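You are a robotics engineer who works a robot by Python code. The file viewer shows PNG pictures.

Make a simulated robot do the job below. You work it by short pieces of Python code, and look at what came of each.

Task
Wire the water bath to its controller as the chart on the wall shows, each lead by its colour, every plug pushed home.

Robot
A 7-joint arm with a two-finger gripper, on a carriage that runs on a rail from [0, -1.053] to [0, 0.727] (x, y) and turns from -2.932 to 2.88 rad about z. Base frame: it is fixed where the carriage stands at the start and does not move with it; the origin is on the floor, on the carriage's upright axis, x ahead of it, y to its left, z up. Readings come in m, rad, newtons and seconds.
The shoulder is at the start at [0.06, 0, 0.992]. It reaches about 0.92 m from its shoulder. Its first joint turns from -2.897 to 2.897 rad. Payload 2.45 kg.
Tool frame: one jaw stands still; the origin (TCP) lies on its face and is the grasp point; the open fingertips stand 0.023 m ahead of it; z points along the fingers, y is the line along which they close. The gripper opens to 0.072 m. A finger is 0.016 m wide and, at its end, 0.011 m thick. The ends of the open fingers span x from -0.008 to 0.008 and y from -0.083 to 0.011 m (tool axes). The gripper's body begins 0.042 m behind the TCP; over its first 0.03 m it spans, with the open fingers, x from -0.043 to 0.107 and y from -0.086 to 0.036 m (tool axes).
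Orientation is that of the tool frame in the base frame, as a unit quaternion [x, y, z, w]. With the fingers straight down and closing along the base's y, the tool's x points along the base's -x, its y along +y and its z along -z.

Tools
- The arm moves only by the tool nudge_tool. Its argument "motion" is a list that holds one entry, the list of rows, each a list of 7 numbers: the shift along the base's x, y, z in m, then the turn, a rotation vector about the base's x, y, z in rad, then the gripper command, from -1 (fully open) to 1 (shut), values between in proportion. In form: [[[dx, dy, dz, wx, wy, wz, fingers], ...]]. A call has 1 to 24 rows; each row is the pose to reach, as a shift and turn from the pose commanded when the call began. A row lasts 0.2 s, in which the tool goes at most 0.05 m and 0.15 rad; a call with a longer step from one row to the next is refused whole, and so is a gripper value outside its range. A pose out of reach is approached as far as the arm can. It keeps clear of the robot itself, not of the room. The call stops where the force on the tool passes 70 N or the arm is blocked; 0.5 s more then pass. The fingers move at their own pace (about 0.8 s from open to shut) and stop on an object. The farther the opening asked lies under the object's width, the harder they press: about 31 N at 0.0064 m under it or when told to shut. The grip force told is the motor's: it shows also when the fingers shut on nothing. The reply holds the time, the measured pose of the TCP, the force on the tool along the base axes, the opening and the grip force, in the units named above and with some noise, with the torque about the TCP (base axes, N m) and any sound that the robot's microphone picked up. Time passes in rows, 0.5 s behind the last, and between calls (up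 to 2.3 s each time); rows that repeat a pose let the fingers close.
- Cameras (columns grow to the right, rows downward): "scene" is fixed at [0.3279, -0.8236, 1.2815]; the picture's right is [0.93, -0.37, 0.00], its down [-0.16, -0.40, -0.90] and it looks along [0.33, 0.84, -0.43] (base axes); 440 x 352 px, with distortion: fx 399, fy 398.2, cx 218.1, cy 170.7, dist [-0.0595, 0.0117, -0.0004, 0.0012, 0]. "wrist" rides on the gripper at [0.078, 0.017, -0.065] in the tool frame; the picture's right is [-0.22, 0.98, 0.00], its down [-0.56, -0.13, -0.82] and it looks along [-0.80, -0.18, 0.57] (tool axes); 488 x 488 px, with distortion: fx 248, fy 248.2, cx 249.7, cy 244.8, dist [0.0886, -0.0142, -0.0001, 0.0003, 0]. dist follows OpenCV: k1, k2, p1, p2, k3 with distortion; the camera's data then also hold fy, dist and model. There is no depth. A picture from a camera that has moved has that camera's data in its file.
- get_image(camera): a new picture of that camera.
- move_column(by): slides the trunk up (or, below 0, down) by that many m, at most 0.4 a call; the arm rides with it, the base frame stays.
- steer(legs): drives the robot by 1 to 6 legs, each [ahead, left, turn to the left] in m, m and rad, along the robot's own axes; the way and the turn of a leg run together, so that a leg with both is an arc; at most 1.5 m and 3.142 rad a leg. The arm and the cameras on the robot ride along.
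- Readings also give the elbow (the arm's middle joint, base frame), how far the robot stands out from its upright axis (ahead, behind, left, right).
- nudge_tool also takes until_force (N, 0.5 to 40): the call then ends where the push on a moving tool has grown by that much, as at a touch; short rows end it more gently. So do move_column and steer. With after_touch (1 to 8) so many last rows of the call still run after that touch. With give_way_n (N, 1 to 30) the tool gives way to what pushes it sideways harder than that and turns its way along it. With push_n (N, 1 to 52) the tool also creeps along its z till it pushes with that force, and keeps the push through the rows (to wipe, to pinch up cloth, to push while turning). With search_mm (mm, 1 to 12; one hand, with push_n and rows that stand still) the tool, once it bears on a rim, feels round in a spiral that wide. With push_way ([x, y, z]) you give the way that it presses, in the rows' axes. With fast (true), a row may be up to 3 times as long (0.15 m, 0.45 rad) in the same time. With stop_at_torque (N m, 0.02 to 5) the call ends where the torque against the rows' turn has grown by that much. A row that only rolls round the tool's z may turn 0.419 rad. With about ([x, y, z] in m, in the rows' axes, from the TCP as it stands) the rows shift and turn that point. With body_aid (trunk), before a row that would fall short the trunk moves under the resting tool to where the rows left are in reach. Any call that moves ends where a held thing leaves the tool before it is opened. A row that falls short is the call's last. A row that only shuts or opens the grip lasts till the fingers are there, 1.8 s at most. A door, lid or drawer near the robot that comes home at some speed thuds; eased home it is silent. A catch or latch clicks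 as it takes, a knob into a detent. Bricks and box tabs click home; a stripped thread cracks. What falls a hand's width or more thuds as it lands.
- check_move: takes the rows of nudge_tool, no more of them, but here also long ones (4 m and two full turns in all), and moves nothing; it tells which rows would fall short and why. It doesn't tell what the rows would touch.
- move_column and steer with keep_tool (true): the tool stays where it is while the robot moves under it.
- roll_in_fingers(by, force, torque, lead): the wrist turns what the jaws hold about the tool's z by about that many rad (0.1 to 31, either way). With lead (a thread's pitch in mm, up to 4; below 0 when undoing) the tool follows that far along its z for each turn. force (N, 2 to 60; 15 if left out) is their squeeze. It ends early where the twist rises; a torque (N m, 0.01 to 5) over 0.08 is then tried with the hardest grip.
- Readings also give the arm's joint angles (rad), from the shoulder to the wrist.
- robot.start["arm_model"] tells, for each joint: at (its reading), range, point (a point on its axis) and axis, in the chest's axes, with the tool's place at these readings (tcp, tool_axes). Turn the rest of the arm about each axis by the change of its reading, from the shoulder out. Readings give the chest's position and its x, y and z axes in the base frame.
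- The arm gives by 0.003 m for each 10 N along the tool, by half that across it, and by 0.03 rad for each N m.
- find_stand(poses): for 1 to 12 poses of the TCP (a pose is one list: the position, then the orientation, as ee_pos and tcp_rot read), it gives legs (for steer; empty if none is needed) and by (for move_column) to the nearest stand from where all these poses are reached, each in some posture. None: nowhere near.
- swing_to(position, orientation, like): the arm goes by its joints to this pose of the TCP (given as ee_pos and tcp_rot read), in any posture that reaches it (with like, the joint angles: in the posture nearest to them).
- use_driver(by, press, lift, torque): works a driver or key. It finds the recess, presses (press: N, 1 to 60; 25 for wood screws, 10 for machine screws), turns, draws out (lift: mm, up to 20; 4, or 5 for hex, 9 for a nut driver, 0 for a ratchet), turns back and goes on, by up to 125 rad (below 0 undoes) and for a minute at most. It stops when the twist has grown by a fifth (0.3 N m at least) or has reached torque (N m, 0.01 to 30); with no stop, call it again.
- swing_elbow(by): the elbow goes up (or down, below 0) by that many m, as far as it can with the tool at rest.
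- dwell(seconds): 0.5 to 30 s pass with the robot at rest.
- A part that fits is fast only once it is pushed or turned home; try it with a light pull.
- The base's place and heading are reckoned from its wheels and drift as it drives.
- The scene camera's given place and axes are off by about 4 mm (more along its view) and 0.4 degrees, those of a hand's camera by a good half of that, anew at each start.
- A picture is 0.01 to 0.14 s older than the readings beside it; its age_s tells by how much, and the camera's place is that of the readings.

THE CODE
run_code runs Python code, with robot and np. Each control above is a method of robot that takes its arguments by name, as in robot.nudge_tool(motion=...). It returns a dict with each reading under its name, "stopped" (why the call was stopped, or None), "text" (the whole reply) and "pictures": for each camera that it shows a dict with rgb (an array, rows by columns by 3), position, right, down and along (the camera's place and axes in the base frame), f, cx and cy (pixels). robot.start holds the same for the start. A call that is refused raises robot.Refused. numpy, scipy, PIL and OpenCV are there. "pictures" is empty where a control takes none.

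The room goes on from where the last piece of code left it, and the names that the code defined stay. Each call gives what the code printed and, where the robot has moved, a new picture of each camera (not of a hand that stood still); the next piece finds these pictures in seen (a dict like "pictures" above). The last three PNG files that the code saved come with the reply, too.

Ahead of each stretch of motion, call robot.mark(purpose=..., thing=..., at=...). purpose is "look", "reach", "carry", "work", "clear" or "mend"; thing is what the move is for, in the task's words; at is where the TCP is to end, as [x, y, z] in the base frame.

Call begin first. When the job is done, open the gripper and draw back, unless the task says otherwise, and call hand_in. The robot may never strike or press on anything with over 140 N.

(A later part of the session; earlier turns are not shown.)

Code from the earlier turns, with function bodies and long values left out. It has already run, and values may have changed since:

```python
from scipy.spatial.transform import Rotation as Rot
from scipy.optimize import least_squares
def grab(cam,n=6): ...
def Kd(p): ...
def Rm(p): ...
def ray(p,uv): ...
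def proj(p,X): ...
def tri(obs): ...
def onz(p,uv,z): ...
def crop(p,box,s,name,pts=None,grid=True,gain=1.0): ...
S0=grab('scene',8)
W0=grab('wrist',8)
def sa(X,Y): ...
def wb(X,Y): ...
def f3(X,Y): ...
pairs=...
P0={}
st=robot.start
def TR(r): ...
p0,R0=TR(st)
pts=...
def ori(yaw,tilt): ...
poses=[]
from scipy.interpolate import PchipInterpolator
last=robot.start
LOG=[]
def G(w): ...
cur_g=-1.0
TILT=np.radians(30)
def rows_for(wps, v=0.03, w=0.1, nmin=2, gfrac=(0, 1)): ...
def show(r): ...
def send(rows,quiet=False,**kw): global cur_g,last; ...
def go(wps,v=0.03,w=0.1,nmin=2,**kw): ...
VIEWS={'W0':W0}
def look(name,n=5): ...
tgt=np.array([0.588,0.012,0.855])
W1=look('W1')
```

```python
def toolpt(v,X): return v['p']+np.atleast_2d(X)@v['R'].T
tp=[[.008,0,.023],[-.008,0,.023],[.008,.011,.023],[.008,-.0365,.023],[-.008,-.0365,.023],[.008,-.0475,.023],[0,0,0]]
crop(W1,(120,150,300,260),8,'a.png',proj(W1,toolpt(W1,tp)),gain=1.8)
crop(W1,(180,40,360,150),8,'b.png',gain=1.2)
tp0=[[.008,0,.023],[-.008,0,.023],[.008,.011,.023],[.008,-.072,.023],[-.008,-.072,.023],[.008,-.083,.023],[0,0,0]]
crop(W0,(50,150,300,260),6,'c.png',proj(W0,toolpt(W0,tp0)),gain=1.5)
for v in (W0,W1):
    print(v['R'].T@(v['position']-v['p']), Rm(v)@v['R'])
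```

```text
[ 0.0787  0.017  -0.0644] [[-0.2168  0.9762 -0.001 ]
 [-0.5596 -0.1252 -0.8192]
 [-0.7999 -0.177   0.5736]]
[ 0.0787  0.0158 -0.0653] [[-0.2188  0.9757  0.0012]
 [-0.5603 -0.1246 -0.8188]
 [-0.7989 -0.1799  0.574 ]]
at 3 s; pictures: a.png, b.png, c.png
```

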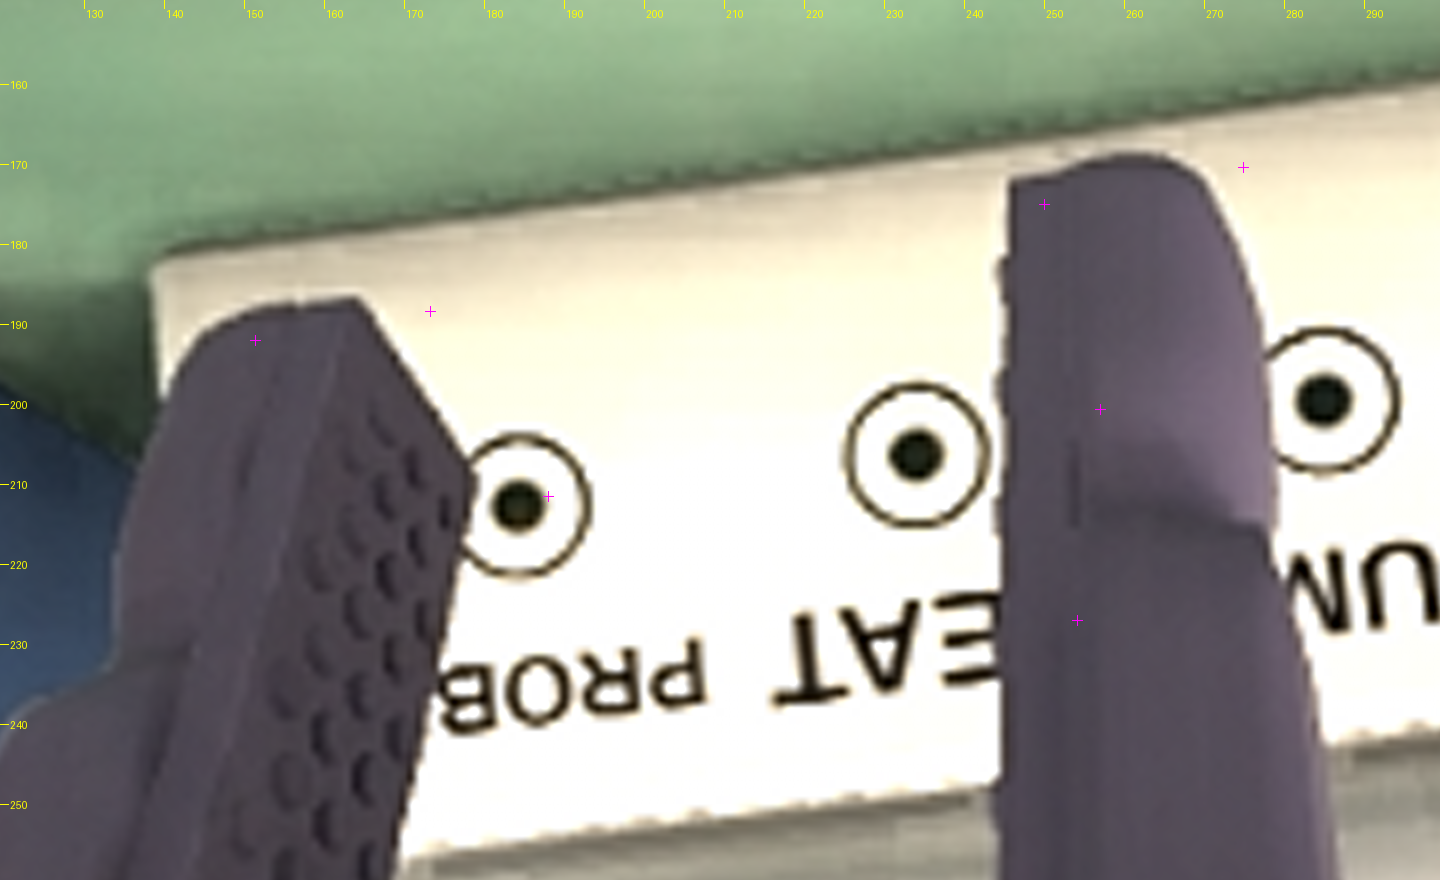

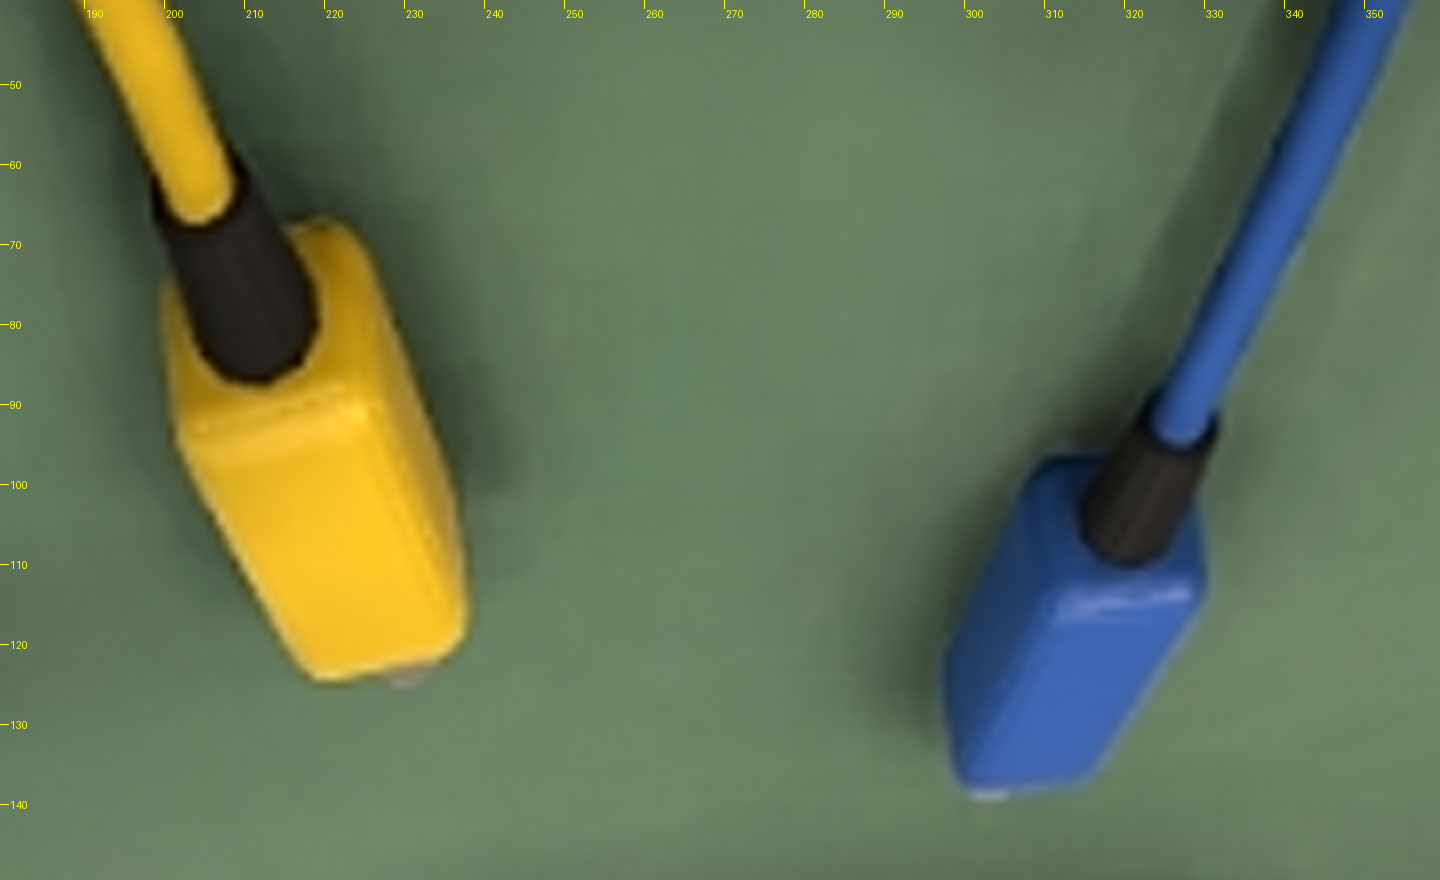

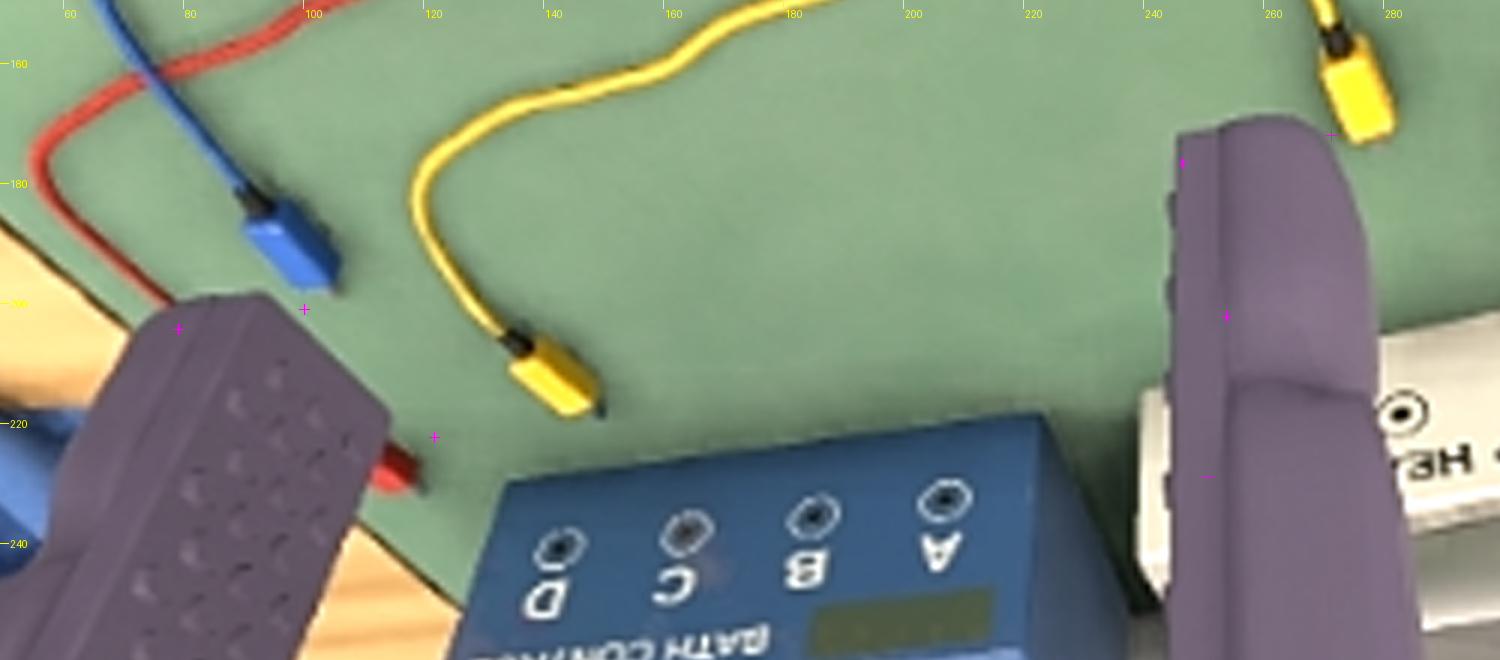

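```python
for i in range(4):
    q=robot.get_image(camera='wrist')['pictures']['wrist']; print(q['position'],q['along'],q['right'])
def blob(v,uv,r=4.5):
    g=v['rgb'].mean(2); u0,v0=uv
    for it in range(4):
        xs=np.arange(int(u0-r-2),int(u0+r+3));ys=np.arange(int(v0-r-2),int(v0+r+3))
        X,Y=np.meshgrid(xs,ys);a=g[Y,X];d=np.hypot(X-u0,Y-v0)
        bg=np.median(a[(d>r-1)&(d<r+.5)]);mn=a[d<r].min()
        w=np.clip((bg-a)/(bg-mn)-0.2,0,0.6)*np.clip(r-d+.5,0,1)
        u0=(w*X).sum()/w.sum();v0=(w*Y).sum()/w.sum()
    return (u0,v0)
OBS=[]  # (view,name,uv,sigma)
VIEWS['S0']=S0
for k,(a,b) in pairs.items():
    sg=0.35 if k in('A','B','C','D','PUMP','HEAT') else 0.9
    OBS.append(('S0',k,a,sg));OBS.append(('W0',k,b,sg))
OBS.append(('S0','PROBE',sa(560,272),.35))
for k,uv in {'PROBE':(184.3,212.7),'HEAT':(234,206.3),'PUMP':(285,199.5),'A':(63.7,226.2),'B':(5.7,231)}.items():
    if k!='B': uv=blob(W1,uv,5.5)
    print(k,uv);OBS.append(('W1',k,uv,.3))
OBS+= [('W1','bath_bl',f3(981,466),.9),('W1','bath_br',f3(416,547),.9),('W1','ctl_bl',f3(300,558),1),('W1','yelLb',(208,71),2),('W1','bluLb',(323.5,98),2)]
FIN=[((.008,0,.023),1,(245.7,171.8)),((.008,-.0362,.023),-1,(164.2,186.3)),((-.008,-.0362,.023),-1,(179.2,209.3)),((.008,-.072,.023),-1,(93.3,198.3)),((-.008,-.072,.023),-1,(114.7,218.7))]
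# nominal mount
MP=np.array([0.0783,0.0168,-0.065]); 
MR=np.array([[-0.2177,0.976,0],[-0.5598,-0.1249,-0.8192],[-0.7995,-0.1783,0.5736]]);u,_,vt=np.linalg.svd(MR);MR=u@vt
def corr(v,c):
    d=dict(v);R=Rm(v);u,_,vt=np.linalg.svd(R);R=u@vt
    d['position']=np.array(v['position'])+R.T@c[:3]
    R2=Rot.from_rotvec(c[3:6]).as_matrix()@R
    d['right'],d['down'],d['along']=R2;return d
WT=dict(W0);WT['position']=MP;WT['right'],WT['down'],WT['along']=MR
CAL={'S':np.zeros(6),'W':np.zeros(6)}
PTS=dict(P0);PTS['PROBE']=np.array([0.72,-0.044,0.82])
def bundle(verbose=True):
    names=sorted({o[1] for o in OBS}); vs=sorted({o[0] for o in OBS if o[0][0]=='W'})
    ix={n:i for i,n in enumerate(names)}
    def un(x): return x[:6],x[6:12],x[12:15],x[15:15+6*len(vs)].reshape(-1,6),x[15+6*len(vs):].reshape(-1,3)
    byv={}
    for o in OBS: byv.setdefault(o[0],[]).append(o)
    def res(x,det=False):
        cs,cw,e,dv,X=un(x);r=[cs/np.array([.003,.003,.006,.005,.005,.005]),cw/np.array([.0018,.0018,.003,.003,.003,.003]),(e-[.0005,0,0])/[.0005,.0006,.0005],(dv/np.array([.0002]*3+[.0007]*3)).ravel()];D=[]
        for vn,os in byv.items():
            v=corr(VIEWS[vn],cs) if vn[0]=='S' else corr(VIEWS[vn],cw+dv[vs.index(vn)])
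            d=proj(v,X[[ix[o[1]] for o in os]])-np.array([o[2] for o in os])
            r.append((d/np.array([o[3] for o in os])[:,None]).ravel())
            if det: D+= [(vn,o[1],np.round(dd,1)) for o,dd in zip(os,d) if np.abs(dd).max()>1.5*o[3]]
        v=corr(WT,cw)
        d=proj(v,[np.array(f[0])+[np.sign(f[0][0])*e[2],f[1]*e[0],e[1]] for f in FIN])-np.array([f[2] for f in FIN]);r.append(d.ravel()/.6)
        if det: print(D,'\nfin',d.ravel())
        return np.concatenate(r)
    x0=np.r_[CAL['S'],CAL['W'],.0005,0,0,np.zeros(6*len(vs)),np.concatenate([PTS[n] for n in names])]
    s=least_squares(res,x0,x_scale=1e-3,loss='soft_l1')
    cs,cw,e,dv,X=un(s.x);CAL['S']=cs;CAL['W']=cw
    for n in names: PTS[n]=X[ix[n]].copy()
    if verbose:
        res(s.x,True);print('S',cs,'W',cw,'e',e)
        C=np.sqrt(np.diag(np.linalg.inv(s.jac.T@s.jac)));print('sdW',C[6:12]);sd=un(C)[4]
        for n in names: print(n,PTS[n],np.round(sd[ix[n]]*1000,1))
bundle()
```

```text
[0.4884 0.0085 0.8722] [ 0.9949  0.0226 -0.0989] [-0.0115  0.9936  0.1116]
[0.4884 0.0085 0.8722] [ 0.9949  0.0226 -0.0989] [-0.0115  0.9936  0.1116]
[0.4884 0.0085 0.8722] [ 0.9949  0.0226 -0.0989] [-0.0115  0.9936  0.1116]
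[0.4884 0.0085 0.8722] [ 0.9949  0.0226 -0.0989] [-0.0115  0.9936  0.1116]
PROBE (np.float64(184.23054764261408), np.float64(212.77690178678037))
HEAT (np.float64(234.07174955402718), np.float64(206.41144165231648))
PUMP (np.float64(284.9778068619182), np.float64(199.59895878777303))
A (np.float64(63.826261985100054), np.float64(226.20973507500076))
B (5.7, 231)
[] 
fin [-0.0627  0.2947 -0.1457  0.1194  0.0674 -0.2144 -0.1055 -0.3728  0.3601  0.0816]
S [ 0.0039  0.0024  0.0009  0.0044 -0.0072 -0.0013] W [ 0.0018  0.0007  0.0017  0.0021  0.0003 -0.0003] e [ 0.001  -0.0001 -0.0004]
sdW [0.0004 0.0007 0.0009 0.0024 0.0019 0.0024]
A [ 0.7401 -0.1617  0.8106] [1.5 1.  0.8]
B [ 0.7391 -0.2114  0.8104] [1.5 1.2 0.9]
C [ 0.7378 -0.2613  0.8107] [1.8 1.3 1.2]
D [ 0.7366 -0.3114  0.8109] [1.8 1.4 1.3]
HEAT [0.7283 0.0046 0.8106] [1.8 0.6 0.8]
PROBE [ 0.7337 -0.0452  0.8105] [1.8 0.6 0.7]
PUMP [0.7238 0.054  0.8106] [1.8 0.7 0.8]
bath_bl [0.7223 0.0985 0.7723] [3.1 1.5 1.7]
bath_br [ 0.7385 -0.0885  0.7733] [2.5 1.2 1.4]
bath_tl [0.7214 0.0987 0.8467] [3.3 1.9 2.6]
bluL [0.6517 0.0658 0.7771] [2.8 1.8 2.9]
bluLb [0.6325 0.0667 0.777 ] [2.7 1.4 2.2]
bluLt [0.673  0.0642 0.7774] [2.9 1.9 2.8]
bluR [ 0.6107 -0.3324  0.7784] [1.9 1.9 2.1]
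bluRb [ 0.5924 -0.3301  0.7784] [2.  2.  2.1]
ctl_backL [ 0.8765 -0.1302  0.8789] [3.3 2.1 2.3]
ctl_bl [ 0.7438 -0.1285  0.7714] [2.4 1.4 1.5]
ctl_br [ 0.7384 -0.3447  0.7731] [2.5 2.1 2.4]
ctl_tl [ 0.7415 -0.1293  0.8771] [2.6 1.8 2. ]
ctl_tr [ 0.7387 -0.3439  0.8786] [2.3 2.  1.9]
redL [0.614  0.112  0.7779] [2.8 1.9 3.1]
redLb [0.5959 0.1081 0.7766] [2.6 1.8 3.2]
redLt [0.635  0.1152 0.7775] [3.3 2.  3.7]
tab_fl [0.5068 0.1712 0.7649] [2.3 2.3 4.1]
tab_fr [ 0.5058 -0.4171  0.7677] [1.7 2.2 2.1]
yelL [0.6227 0.0059 0.7774] [2.5 1.6 2.6]
yelLb [0.6054 0.0023 0.7763] [2.3 0.9 2.1]
yelR [ 0.6823 -0.288   0.7783] [2.2 1.9 2.2]
yelRb [ 0.6643 -0.2907  0.7778] [2.2 1.9 2.1]
yelRt [ 0.704  -0.2834  0.7772] [2.3 2.  2.2]
at 3 s; pictures: none, as the robot has not moved
```

```python
from scipy.spatial import ConvexHull
from scipy import ndimage as ndi
def WV(v): return corr(v,CAL['W'])
def SV(v): return corr(v,CAL['S'])
def tcp_from_cam(v):
    R=Rm(v);u,_,vt=np.linalg.svd(R);R=u@vt
    Rt=R.T@MR; return np.array(v['position'])-Rt@MP,Rt
def colmap(v,col):
    a=v['rgb'];R,Gc,B=a[...,0],a[...,1],a[...,2];s=R+Gc+B+30
    return {'y':(R-B)/s,'r':(R-Gc)/s,'b':(B-R)/s}[col]
TH={'y':0.2,'r':0.16,'b':0.11}
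sph=np.array([[np.cos(a)*np.cos(b),np.sin(a)*np.cos(b),np.sin(b)] for a in np.linspace(0,2*np.pi,16,endpoint=False) for b in np.linspace(-1.57,1.57,7)])
def boxpts(dim):
    L,W,H,r=dim
    out=[]
    for sx in(-1,1):
        for sy in(-1,1):
            for sz in(-1,1):
                s=np.array([sx,sy,sz]);m=(sph*s>-1e-6).all(1)
                out.append(s*(np.array([L,W,H])/2-r)+r*sph[m])
    return np.vstack(out)
def hull(v,c,R,dim):
    uv=proj(v,c+boxpts(dim)@R.T);h=ConvexHull(uv);return uv[h.vertices],h.equations
def sdist(eq,pts): return (pts@eq[:,:2].T+eq[:,2]).max(1)
def edge_pts(v,col,c,R,dim,rng=4,extra=None):
    vs,eq=hull(v,c,R,dim);m=colmap(v,col);g=v['rgb'];out=[]
    boot=proj(v,c+np.array([[-dim[0]/2-t,0,0] for t in np.linspace(0,.03,16)])@R.T)
    rb=v['f']*0.0052/np.linalg.norm(c-v['position'])+1.5
    P=np.vstack([vs,vs[:1]]);s=np.r_[0,np.cumsum(np.linalg.norm(np.diff(P,axis=0),axis=1))]
    for t in np.arange(0,s[-1],1.5):
        p=np.array([np.interp(t,s,P[:,0]),np.interp(t,s,P[:,1])]);n=eq[(eq[:,:2]@p+eq[:,2]).argmax(),:2]
        if np.linalg.norm(boot-p,axis=1).min()<rb: continue
        if p.min()<3 or p.max()>484: continue
        ts=np.arange(-rng,rng+.01,.25);q=p+ts[:,None]*n
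        f=ndi.map_coordinates(m,[q[:,1],q[:,0]],order=1)
        k=np.where((f[:-1]>TH[col])&(f[1:]<=TH[col]))[0]
        if len(k)==0: continue
        k=k[np.abs(ts[k]).argmin()]
        # refine on the colour step
        t2=ts[k]+np.arange(-2.5,2.51,.25);q=p+t2[:,None]*n
        cc=np.array([ndi.map_coordinates(g[...,j],[q[:,1],q[:,0]],order=1) for j in range(3)]).T
        if extra is not None and not extra(cc[-1],q[-1]): continue
        d=cc[0]-cc[-1];al=(cc-cc[-1])@d/(d@d+1e-9)
        kk=np.where((al[:-1]>.5)&(al[1:]<=.5))[0]
        if len(kk)==0: continue
        kk=kk[0];tt=t2[kk]+.25*(al[kk]-.5)/(al[kk]-al[kk+1]);out.append(p+tt*n)
    return np.array(out).reshape(-1,2)
def Rz(a): return Rot.from_rotvec([0,0,a]).as_matrix()
DIM=np.array([.029,.014,.014,.002]);ZT=0.7705
pl={'y':[0.6227,0.0059,.2],'b':[0.6517,0.0658,-.06],'r':[0.614,0.112,.2]}
zc=0.777
for it in range(5):
    E={(k,vn):edge_pts(WV(VIEWS[vn]),k,np.array([*pl[k][:2],zc]),Rz(pl[k][2]),DIM,rng=(7 if it<2 else 3) if vn=='W1' else 2.5) for k in pl for vn in('W0','W1')}
    def res(x):
        r=[]
        for i,k in enumerate(pl):
            for vn in('W0','W1'):
                r.append(sdist(hull(WV(VIEWS[vn]),np.array([x[3*i],x[3*i+1],x[9]]),Rz(x[3*i+2]),x[10:14])[1],E[k,vn])/.4)
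        r.append([(x[9]-x[12]/2-ZT)/.0007,(x[13]-.002)/.0005]);return np.concatenate(r)
    s=least_squares(res,np.r_[np.concatenate(list(pl.values())),zc,DIM],x_scale=1e-3,loss='soft_l1')
    for i,k in enumerate(pl): pl[k]=s.x[3*i:3*i+3]
    zc=s.x[9];DIM=s.x[10:14];print(s.x,np.sqrt(np.mean(s.fun**2)))
crop(W1,(180,10,470,150),5,'a.png',np.vstack([hull(WV(W1),np.array([*pl[k][:2],zc]),Rz(pl[k][2]),DIM)[0][::2] for k in pl]))
print(tcp_from_cam(W1)[0])
```

```text
[ 0.6236  0.0061  0.1956  0.6518  0.0655 -0.0705  0.6151  0.1123  0.1886  0.7771  0.0276  0.0138  0.0138  0.0029] 0.8073391957515027
[ 0.6235  0.0061  0.1963  0.6518  0.0654 -0.0696  0.6151  0.1123  0.1891  0.7771  0.0276  0.0137  0.0138  0.0028] 0.7851480535089405
[ 0.6234  0.0061  0.1963  0.6517  0.0654 -0.0698  0.615   0.1122  0.189   0.7772  0.0276  0.0138  0.0138  0.0029] 0.7809428456344438
[ 0.6235  0.0061  0.1967  0.6518  0.0654 -0.0696  0.6151  0.1123  0.1892  0.7771  0.0277  0.0138  0.0138  0.0029] 0.7808216600538425
[ 0.6234  0.0061  0.1965  0.6517  0.0654 -0.0697  0.615   0.1122  0.1891  0.7772  0.0276  0.0138  0.0138  0.0029] 0.780327365036298
[0.59   0.0123 0.8549]
at 3 s; pictures: a.png
```

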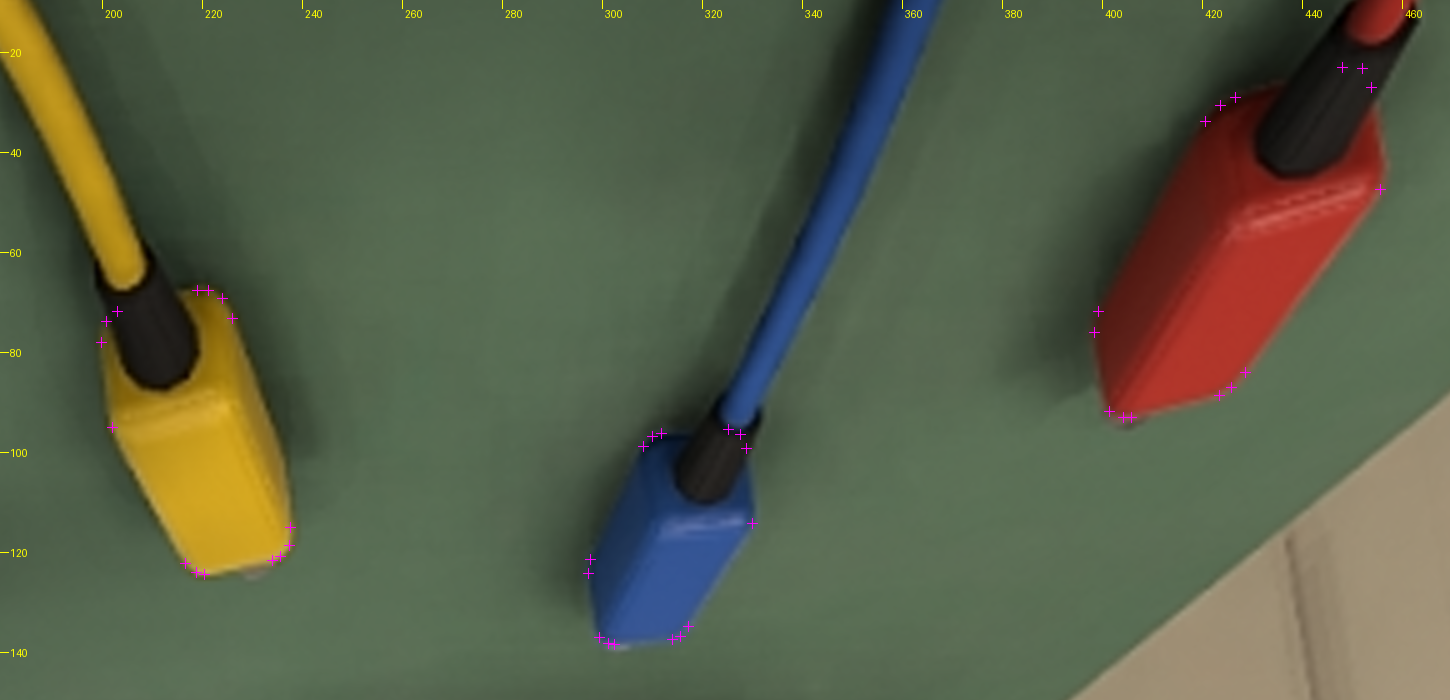

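```python
MPS=[]
def here():
    q=robot.get_image(camera='wrist')['pictures']['wrist']; return tcp_from_cam(q)
def rows_for(wps,v=0.03,w=0.1,nmin=2):
    p0,R0=here(); R0=Rot.from_matrix(R0)
    P=[np.zeros(7)];P[0][6]=cur_g
    for p,R,g in wps: P.append(np.r_[np.array(p)-p0,(R*R0.inv()).as_rotvec(),g])
    P=np.array(P);d=np.diff(P,axis=0)
    L=np.maximum(np.maximum(np.linalg.norm(d[:,:3],axis=1)/v,np.linalg.norm(d[:,3:6],axis=1)/w),1e-3)
    s=np.r_[0,np.cumsum(L)];f=PchipInterpolator(s,P,axis=0)
    n=int(min(24,max(nmin,np.ceil(s[-1]*1.15)+1)))
    u=np.arange(1,n+1)/n; e=0.5*u+0.5*(3*u**2-2*u**3)
    rows=f(e*s[-1]); rows[:,6]=np.clip(rows[:,6],-1,1)
    return rows
def look(name,n=5):
    d=grab('wrist',n); d['p'],d['R']=tcp_from_cam(d); VIEWS[name]=d
    pm,Rm_=TR(last); MPS.append(np.r_[d['R'].T@(pm-d['p']),Rot.from_matrix(d['R'].T@Rm_).as_rotvec()]); return d
DIM=np.array([.0278,.0139,.0139,.0029]); ZC=0.7773
def grasp_pose(x,y,yaw,side=0.0005,up=0):
    return np.array([x,y,ZC])+Rz(yaw)@np.array([-0.0085,0.007+side,0.0186+up])
x,y,yaw=pl['y']
g1=grasp_pose(x,y,yaw,0.002); g0=grasp_pose(x,y,yaw,0.003,0.02)+Rz(yaw)@[-0.004,0,0]
robot.mark(purpose='reach',thing='yellow lead, bath-side plug',at=g1.tolist())
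go([(g0,ori(yaw,TILT),G(0.032)),(g1,ori(yaw,TILT),G(0.030))],v=0.018,quiet=True)
W2=look('W2');print(g1,W2['p'],(Rot.from_matrix(W2['R'])*ori(yaw,TILT).inv()).as_rotvec())
crop(W2,(120,100,330,280),6,'a.png',hull(WV(W2),np.array([x,y,ZC]),Rz(yaw),DIM)[0],gain=1.3)
```

```text
t 4.9 pos [0.6118, 0.014, 0.7954] F [0.3, 0.5, 0.2] T [0.01, 0.02, 0.02] w 0.0306 0.1 stopped None
[0.6133 0.0132 0.7959] [0.6124 0.0138 0.7953] [ 0.0003 -0.0046 -0.0006]
at 5 s; pictures: scene, wrist, a.png
```

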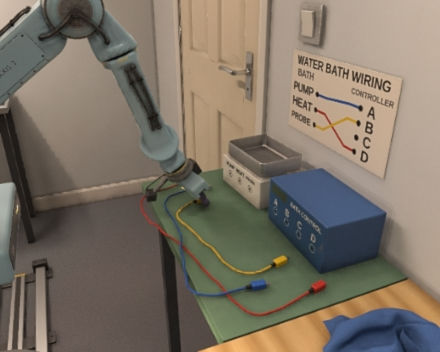

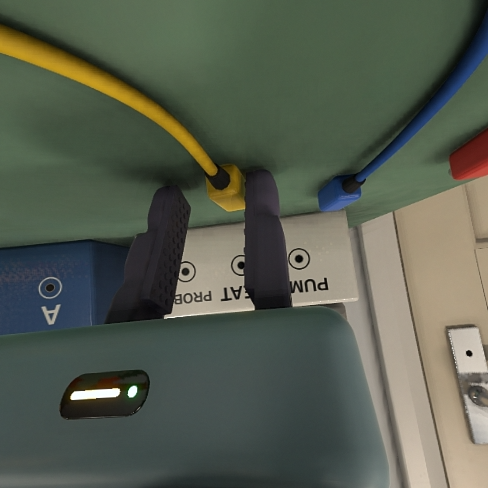

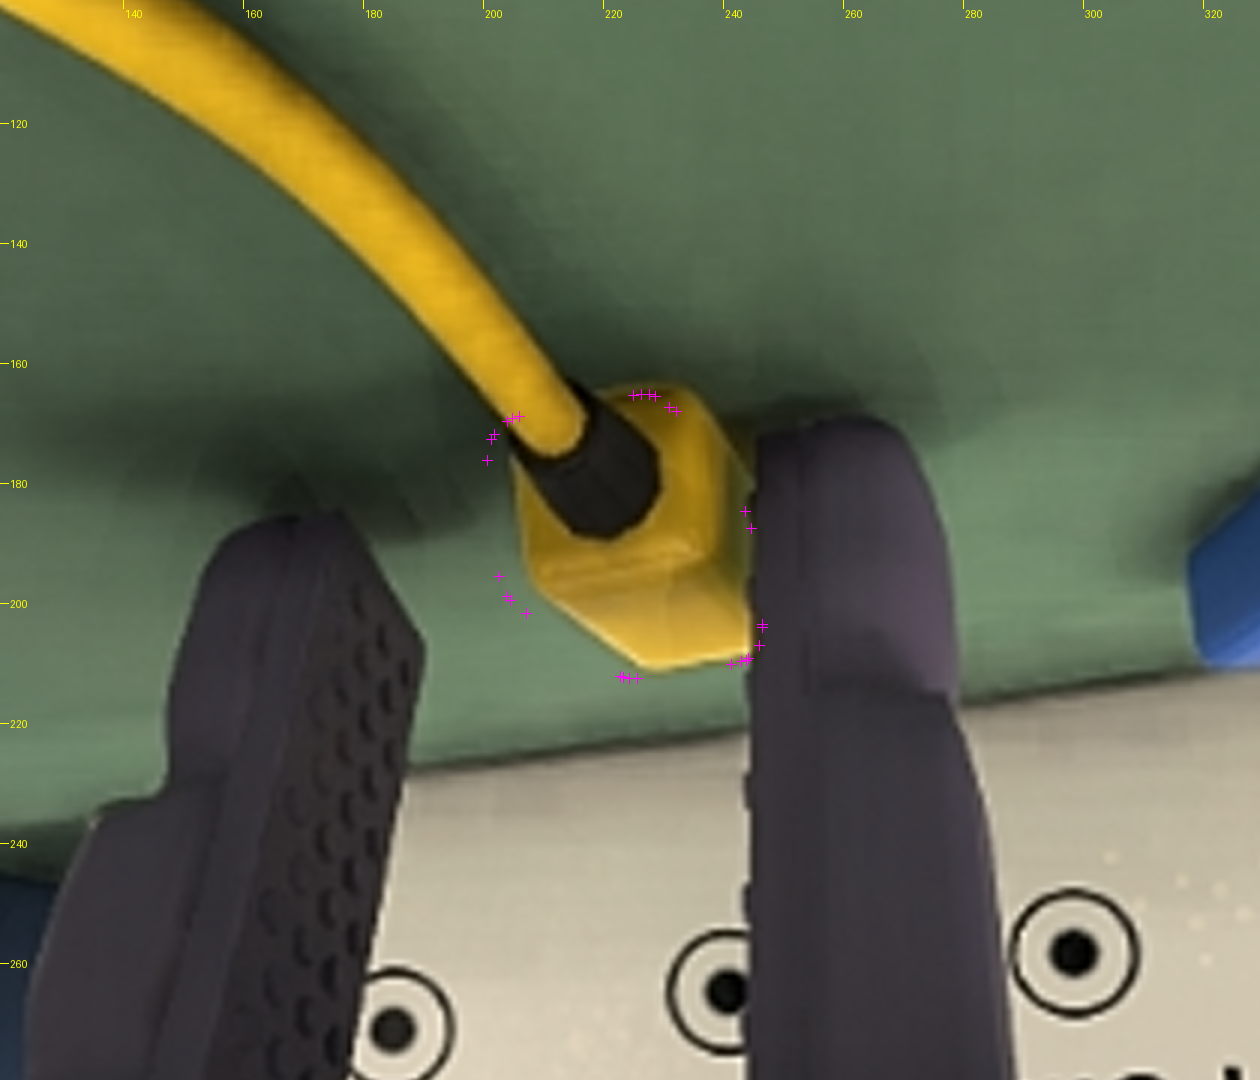

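```python
def addsock(vn,names,r=None):
    v=VIEWS[vn]
    for k in names:
        uv=proj(WV(v),PTS[k])[0]; rr=r or v['f']*0.0056/((PTS[k]-v['position'])@v['along'])
        b=blob(v,uv,rr); print(vn,k,np.array(b),np.array(b)-uv); OBS.append((vn,k,b,.25))
addsock('W2',['PROBE','PUMP','A'])
bundle()
def fitplug(vns,col,c,R,free='xyw',rng=(6,4,3),extra=None):
    x=np.zeros(6);c=np.array(c,float);idx=[ 'xyzrpw'.index(a) for a in free]
    def pose(x): return c+x[:3],R@Rot.from_rotvec(x[3:]).as_matrix()
    for rg in rng:
        E={vn:edge_pts(WV(VIEWS[vn]),col,*pose(x),DIM,rng=rg,extra=extra) for vn in vns}
        def res(y):
            xx=np.zeros(6);xx[idx]=y
            return np.concatenate([sdist(hull(WV(VIEWS[vn]),*pose(xx),DIM)[1],E[vn])/.4 for vn in vns]+[xx/np.array([.01,.01,.01,.1,.1,.3])])
        s=least_squares(res,x[idx],x_scale=1e-3,loss='soft_l1');x[idx]=s.x
    cc,RR=pose(x);print(vns,col,cc,Rot.from_matrix(RR).as_euler('xyz'),'rms',np.sqrt(np.mean(s.fun**2)).round(2),[len(e) for e in E.values()])
    return cc,RR
green=lambda c,q: c[1]>c[0] and c[1]>c[2]
for k in 'yb':
    c=np.array([*pl[k][:2],ZC])
    fitplug(['W1'],k,c,Rz(pl[k][2]),extra=green);fitplug(['W2'],k,c,Rz(pl[k][2]),extra=green);fitplug(['W1','W2'],k,c,Rz(pl[k][2]),'xyzw',extra=green)
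```

```text
W2 PROBE [183.5722 270.9625] [ 0.6848 -1.4102]
W2 PUMP [298.5212 258.394 ] [ 1.7561 -1.3579]
W2 A [ 49.5801 287.3404] [ 2.5509 -1.0781]
[] 
fin [-0.0836  0.2051 -0.1705  0.1338  0.0244 -0.242  -0.0466 -0.2837  0.4061  0.1348]
S [ 0.004   0.0031 -0.0006  0.0037 -0.0082 -0.0016] W [ 0.0016  0.0008  0.0013  0.0028 -0.0017 -0.0022] e [ 0.0011 -0.0001 -0.0004]
sdW [0.0004 0.0007 0.0009 0.0024 0.002  0.0027]
A [ 0.7416 -0.1614  0.8099] [1.3 1.  0.8]
B [ 0.7403 -0.2114  0.8097] [1.4 1.2 0.9]
C [ 0.7393 -0.2612  0.8098] [1.6 1.2 1.2]
D [ 0.738  -0.3114  0.81  ] [1.7 1.3 1.3]
HEAT [0.7299 0.0053 0.8101] [1.7 0.6 0.7]
PROBE [ 0.7354 -0.0451  0.8097] [1.6 0.7 0.6]
PUMP [0.7256 0.0556 0.8101] [1.5 0.7 0.6]
bath_bl [0.7242 0.1002 0.7715] [3.  1.5 1.7]
bath_br [ 0.74   -0.0881  0.7725] [2.4 1.2 1.4]
bath_tl [0.7232 0.1    0.8462] [3.2 2.  2.6]
bluL [0.6532 0.067  0.7763] [2.7 1.8 2.8]
bluLb [0.6339 0.068  0.776 ] [2.6 1.4 2.1]
bluLt [0.6746 0.0653 0.7766] [2.8 1.9 2.8]
bluR [ 0.6118 -0.3323  0.7773] [1.9 1.9 2.1]
bluRb [ 0.5934 -0.3301  0.7773] [1.9 1.9 2.1]
ctl_backL [ 0.8785 -0.1299  0.8785] [3.1 2.2 2.2]
ctl_bl [ 0.7452 -0.1283  0.7707] [2.3 1.4 1.4]
ctl_br [ 0.7399 -0.3447  0.7719] [2.4 2.  2.4]
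ctl_tl [ 0.743  -0.1291  0.8766] [2.5 1.8 2. ]
ctl_tr [ 0.7401 -0.3441  0.8779] [2.2 2.  1.9]
redL [0.6154 0.1134 0.7771] [2.7 1.9 3.1]
redLb [0.5972 0.1094 0.7757] [2.6 1.8 3.2]
redLt [0.6365 0.1167 0.7766] [3.2 2.  3.7]
tab_fl [0.5077 0.1729 0.7639] [2.4 2.3 4.2]
tab_fr [ 0.5065 -0.4171  0.7664] [1.7 2.1 2.1]
yelL [0.624  0.0068 0.7766] [2.4 1.7 2.6]
yelLb [0.6064 0.0029 0.7753] [2.3 1.  2. ]
yelR [ 0.6836 -0.2879  0.7773] [2.2 1.9 2.2]
yelRb [ 0.6655 -0.2906  0.7767] [2.1 1.9 2.1]
yelRt [ 0.7053 -0.2833  0.7762] [2.2 1.9 2.2]
['W1'] y [0.6232 0.0063 0.7773] [0.     0.     0.1937] rms 0.69 [90]
['W2'] y [0.6219 0.008  0.7773] [0.     0.     0.1945] rms 1.28 [55]
['W1', 'W2'] y [0.6264 0.0064 0.7753] [0.     0.     0.1826] rms 2.46 [88, 50]
['W1'] b [0.6516 0.0657 0.7773] [ 0.      0.     -0.0644] rms 0.42 [69]
['W2'] b [0.6505 0.0668 0.7773] [ 0.      0.     -0.0511] rms 0.6 [58]
['W1', 'W2'] b [0.6503 0.0658 0.7777] [ 0.    0.   -0.05] rms 1.96 [69, 55]
at 5 s; pictures: none, as the robot has not moved
```

```python
robot.mark(purpose='reach',thing='yellow lead, bath-side plug',at=W2['p'].tolist())
d=Rz(yaw)@[0,-0.0008,0.0]
send([[*d,0,0,0,1.0]],quiet=True)
W3=look('W3')
crop(W3,(160,130,290,260),8,'a.png',gain=1.3)
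c,R=fitplug(['W3'],'y',[0.6219,0.008,ZC],Rz(yaw),'xyw',extra=green)
print(W3['R'].T@(c-W3['p']))
```

```text
t 5.7 pos [0.6116, 0.0138, 0.7957] F [-0.3, -0.3, 0.6] T [0.02, 0.02, 0.0] w 0.0126 30.9 stopped None
['W3'] y [0.6218 0.0095 0.7773] [0.     0.     0.2067] rms 0.9 [30]
[ 0.0018 -0.0058  0.0202]
at 6 s; pictures: scene, wrist, a.png
```

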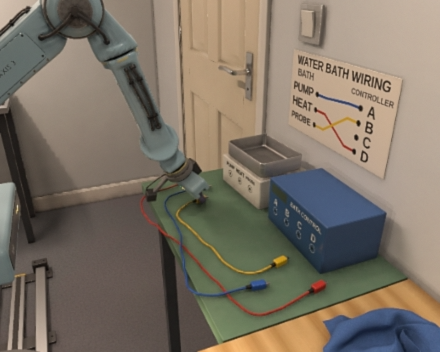

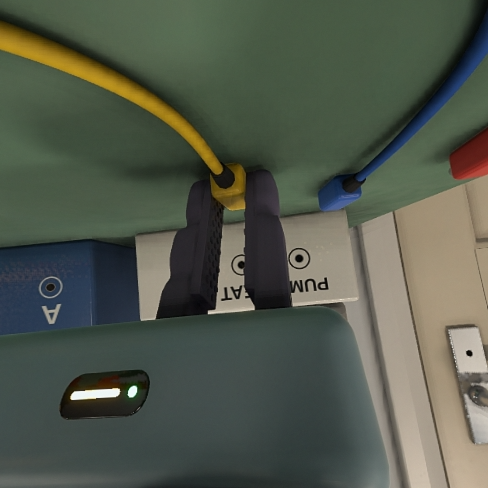

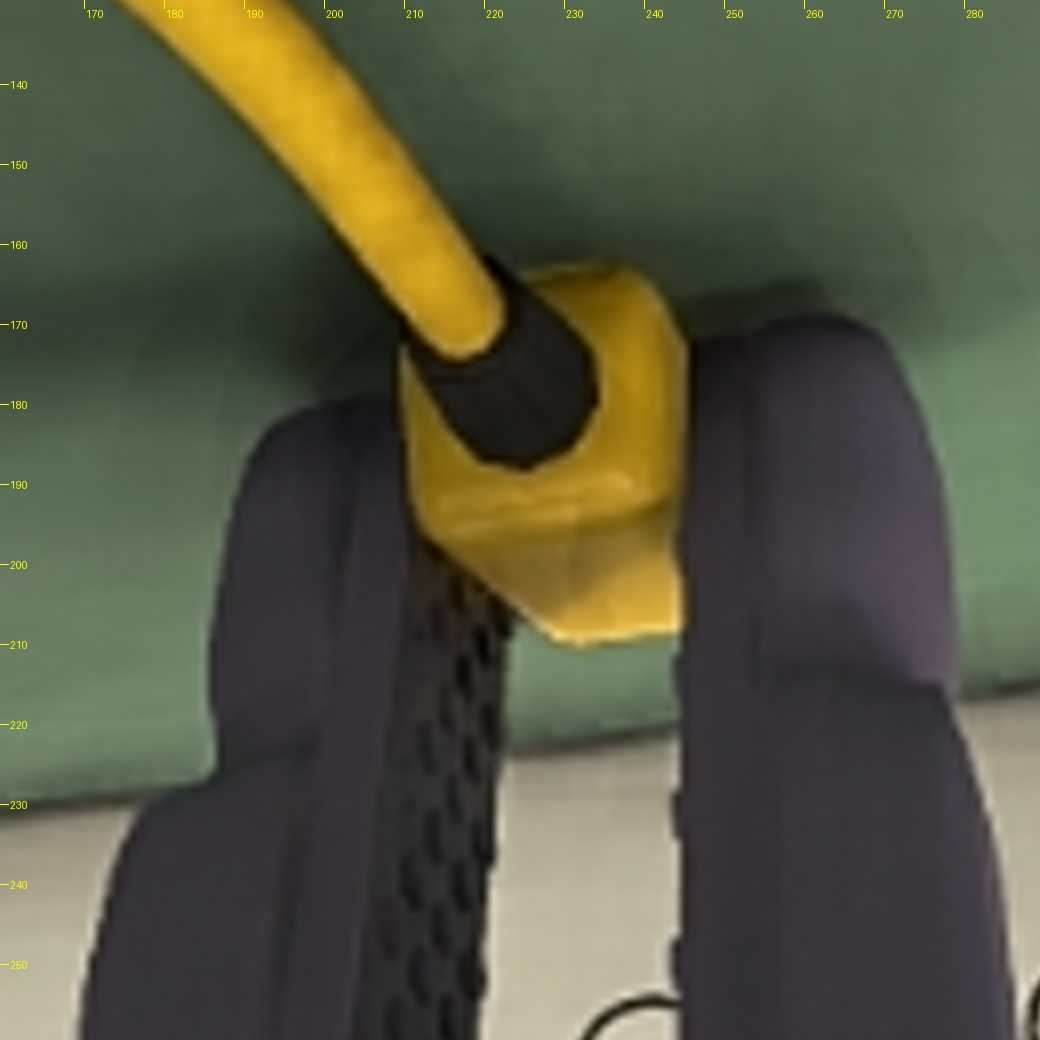

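```python
YB=0.093; YC=-0.023
PIN=0.024
hold=np.array([0.0018,-0.0062,0.0202])
def tcp_for(sock,yaw,gap,hold,R=None):
    R=ori(yaw,TILT).as_matrix() if R is None else R
    c=np.array(sock)-Rz(yaw)@[PIN+gap,0,0]
    return c-R@hold
t1=tcp_for(PTS['PROBE'],YB,0.012,hold)
p=W3['p']
robot.mark(purpose='carry',thing='yellow lead, plug to PROBE',at=t1.tolist())
go([(p+[0.006,-0.003,0.022],ori(0.18,TILT),1),(t1+[-0.02,0.004,0.001],ori(YB+.01,TILT),1),(t1,ori(YB,TILT),1)],v=0.02,quiet=True)
W4=look('W4');S4=grab('scene',6);print(t1,W4['p'],(Rot.from_matrix(W4['R'])*ori(YB,TILT).inv()).as_rotvec())
crop(W4,(130,110,440,290),4.5,'a.png',proj(WV(W4),[PTS[k] for k in('PROBE','HEAT','PUMP')]),gain=1.2)
crop(S4,(200,140,290,230),10,'b.png',gain=1.2)
```

```text
t 7.7 pos [0.6906, -0.0428, 0.8295] F [-0.1, -0.1, -0.9] T [-0.02, 0.0, 0.0] w 0.0126 30.5 stopped None
[ 0.6905 -0.0431  0.8281] [ 0.6903 -0.0445  0.8278] [-0.0043  0.0063  0.0002]
at 8 s; pictures: scene, wrist, a.png, b.png
```

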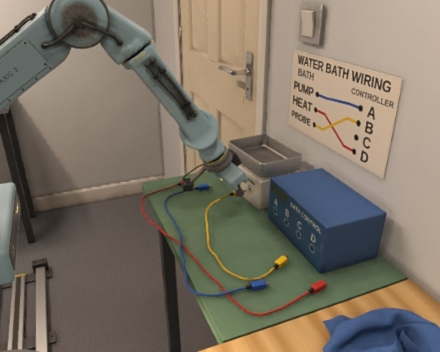

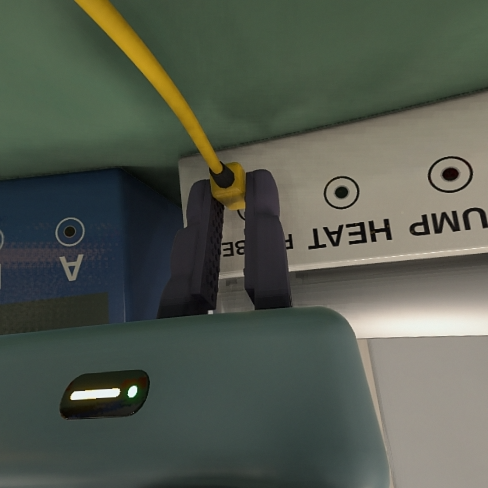

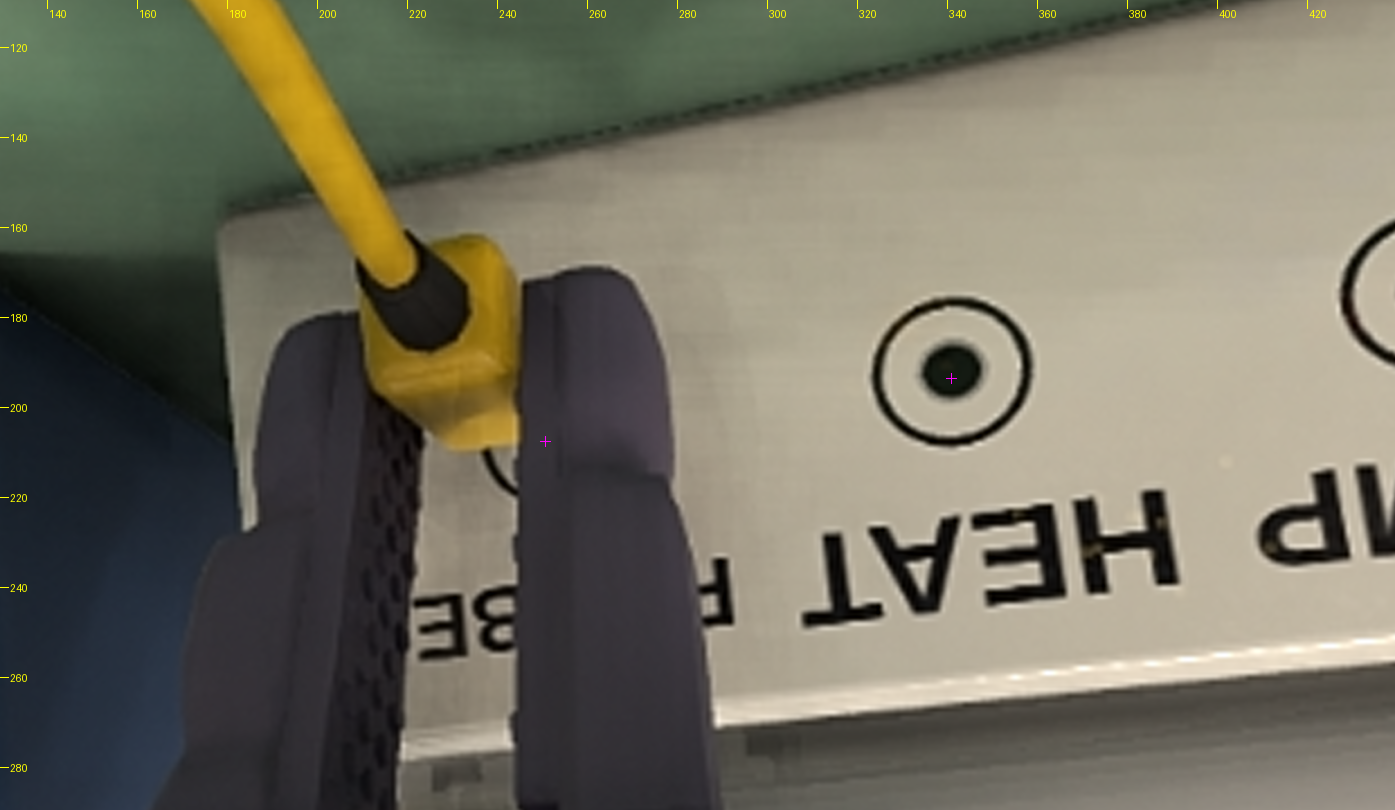

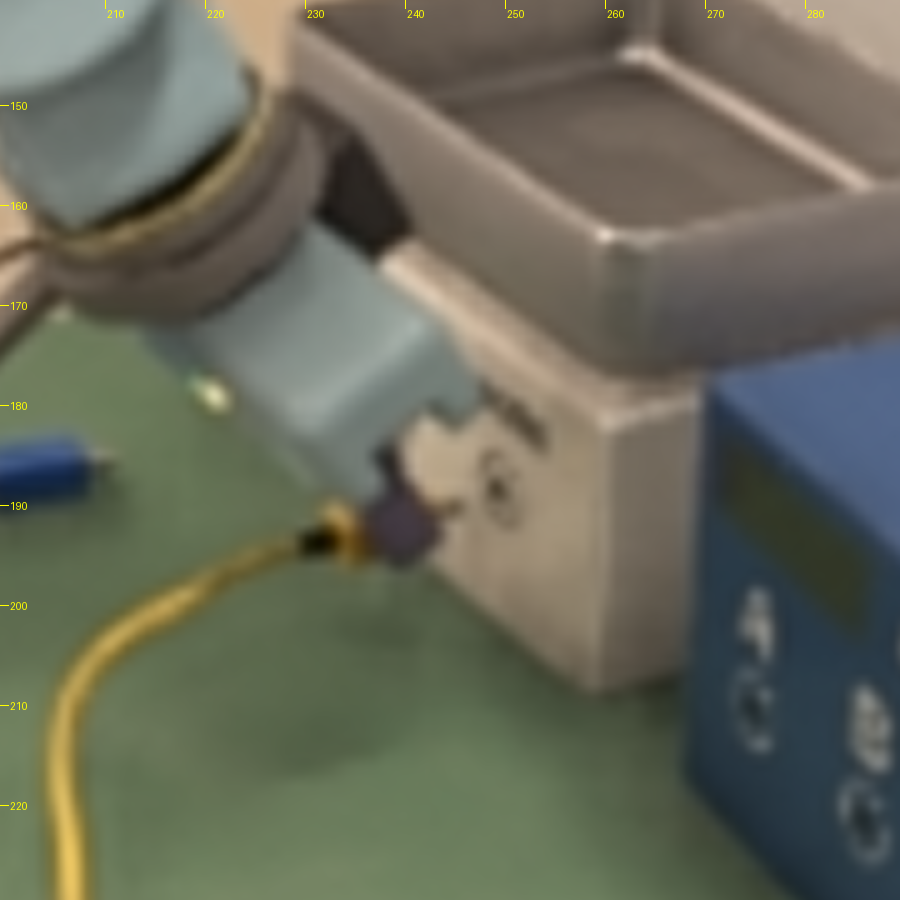

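```python
BATH=('PUMP','HEAT','PROBE');CTL=('A','B','C','D')
def ringfit(v,X,yaw,bright,mask=None,r0=0.0088,fixr=False):
    ey=Rz(yaw)[:,1];ez=np.array([0,0,1.]);g=v['rgb'].mean(2)*(1 if bright else -1);c=np.zeros(2);r=r0
    for span in(0.003,0.002,0.0015):
        P=[]
        for a in np.linspace(0,2*np.pi,72,endpoint=False):
            rs=r+np.linspace(-span,span,41);q=c+rs[:,None]*[np.cos(a),np.sin(a)]
            uv=proj(v,X+q[:,:1]*ey+q[:,1:]*ez)
            if uv.min()<1 or uv.max()>486: continue
            if mask is not None and mask[uv[:,1].round().astype(int),uv[:,0].round().astype(int)].any(): continue
            f=ndi.map_coordinates(g,[uv[:,1],uv[:,0]],order=1);b=max(f[0],f[-1])
            if f.max()-b<18 or abs(f[0]-f[-1])>0.6*(f.max()-b): continue
            w=np.clip(f-(b+.4*(f.max()-b)),0,None);P.append((w@q)/w.sum())
        P=np.array(P)
        if len(P)<6: return None
        s=least_squares(lambda x:np.r_[(np.linalg.norm(P-x[:2],axis=1)-x[2])/1e-4,(x[2]-r0)/(1e-5 if (fixr or len(P)<45) else 1e-3),x[:2]/.003],[*c,r],x_scale=1e-3,loss='soft_l1');c=s.x[:2];r=s.x[2]
    return proj(v,X+c[0]*ey+c[1]*ez)[0],c,r,len(P)
for vn in ('W1','W2','W3','W4'):
    for k in BATH+CTL[:2]:
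        print(vn,k,ringfit(WV(VIEWS[vn]),PTS[k],YB if k in BATH else YC,k in CTL))
```

```text
W1 PUMP (array([284.9745, 199.6606]), array([-0.0009,  0.0003]), np.float64(0.008548440001915467), 51)
W1 HEAT (array([234.0729, 206.5025]), array([-0.0006,  0.0003]), np.float64(0.008516973669633934), 72)
W1 PROBE (array([184.3586, 212.8643]), array([-0.0001,  0.0005]), np.float64(0.008572333135030712), 53)
W1 A (array([ 64.0277, 226.2846]), array([-0.0008,  0.0003]), np.float64(0.008538058321901488), 72)
W1 B (array([  5.4544, 231.5673]), array([-0.0009,  0.0006]), np.float64(0.008684431579690066), 44)
W2 PUMP (array([298.4775, 258.3859]), array([ 0.0006, -0.0002]), np.float64(0.008557061421183254), 65)
W2 HEAT (array([241.106 , 264.8251]), array([ 0.0012, -0.0003]), np.float64(0.008640577954867883), 43)
W2 PROBE (array([185.0238, 271.2834]), array([0.0016, 0.0001]), np.float64(0.00858250536381552), 49)
W2 A (array([ 49.7797, 287.286 ]), array([ 0.0009, -0.0002]), np.float64(0.008546542773017123), 72)
W2 B None
W3 PUMP (array([298.6844, 258.029 ]), array([ 0.0006, -0.0002]), np.float64(0.008552653338249037), 67)
W3 HEAT (array([241.3151, 264.438 ]), array([ 0.0012, -0.0003]), np.float64(0.008616115262948726), 42)
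W3 PROBE None
W3 A (array([ 50.2925, 286.8174]), array([ 0.0008, -0.0001]), np.float64(0.008535851445260558), 72)
W3 B None
W4 PUMP (array([449.423 , 174.0449]), array([-0.0001, -0.0009]), np.float64(0.008613658841457273), 72)
W4 HEAT (array([340.7771, 192.1631]), array([ 0.    , -0.0008]), np.float64(0.008559583814035241), 72)
W4 PROBE (array([251.7242, 206.1736]), array([ 0.0006, -0.0007]), np.float64(0.008800018306144767), 8)
W4 A (array([ 69.6121, 231.2504]), array([-0.0009, -0.0007]), np.float64(0.008593776182535364), 72)
W4 B None
at 8 s; pictures: none, as the robot has not moved
```

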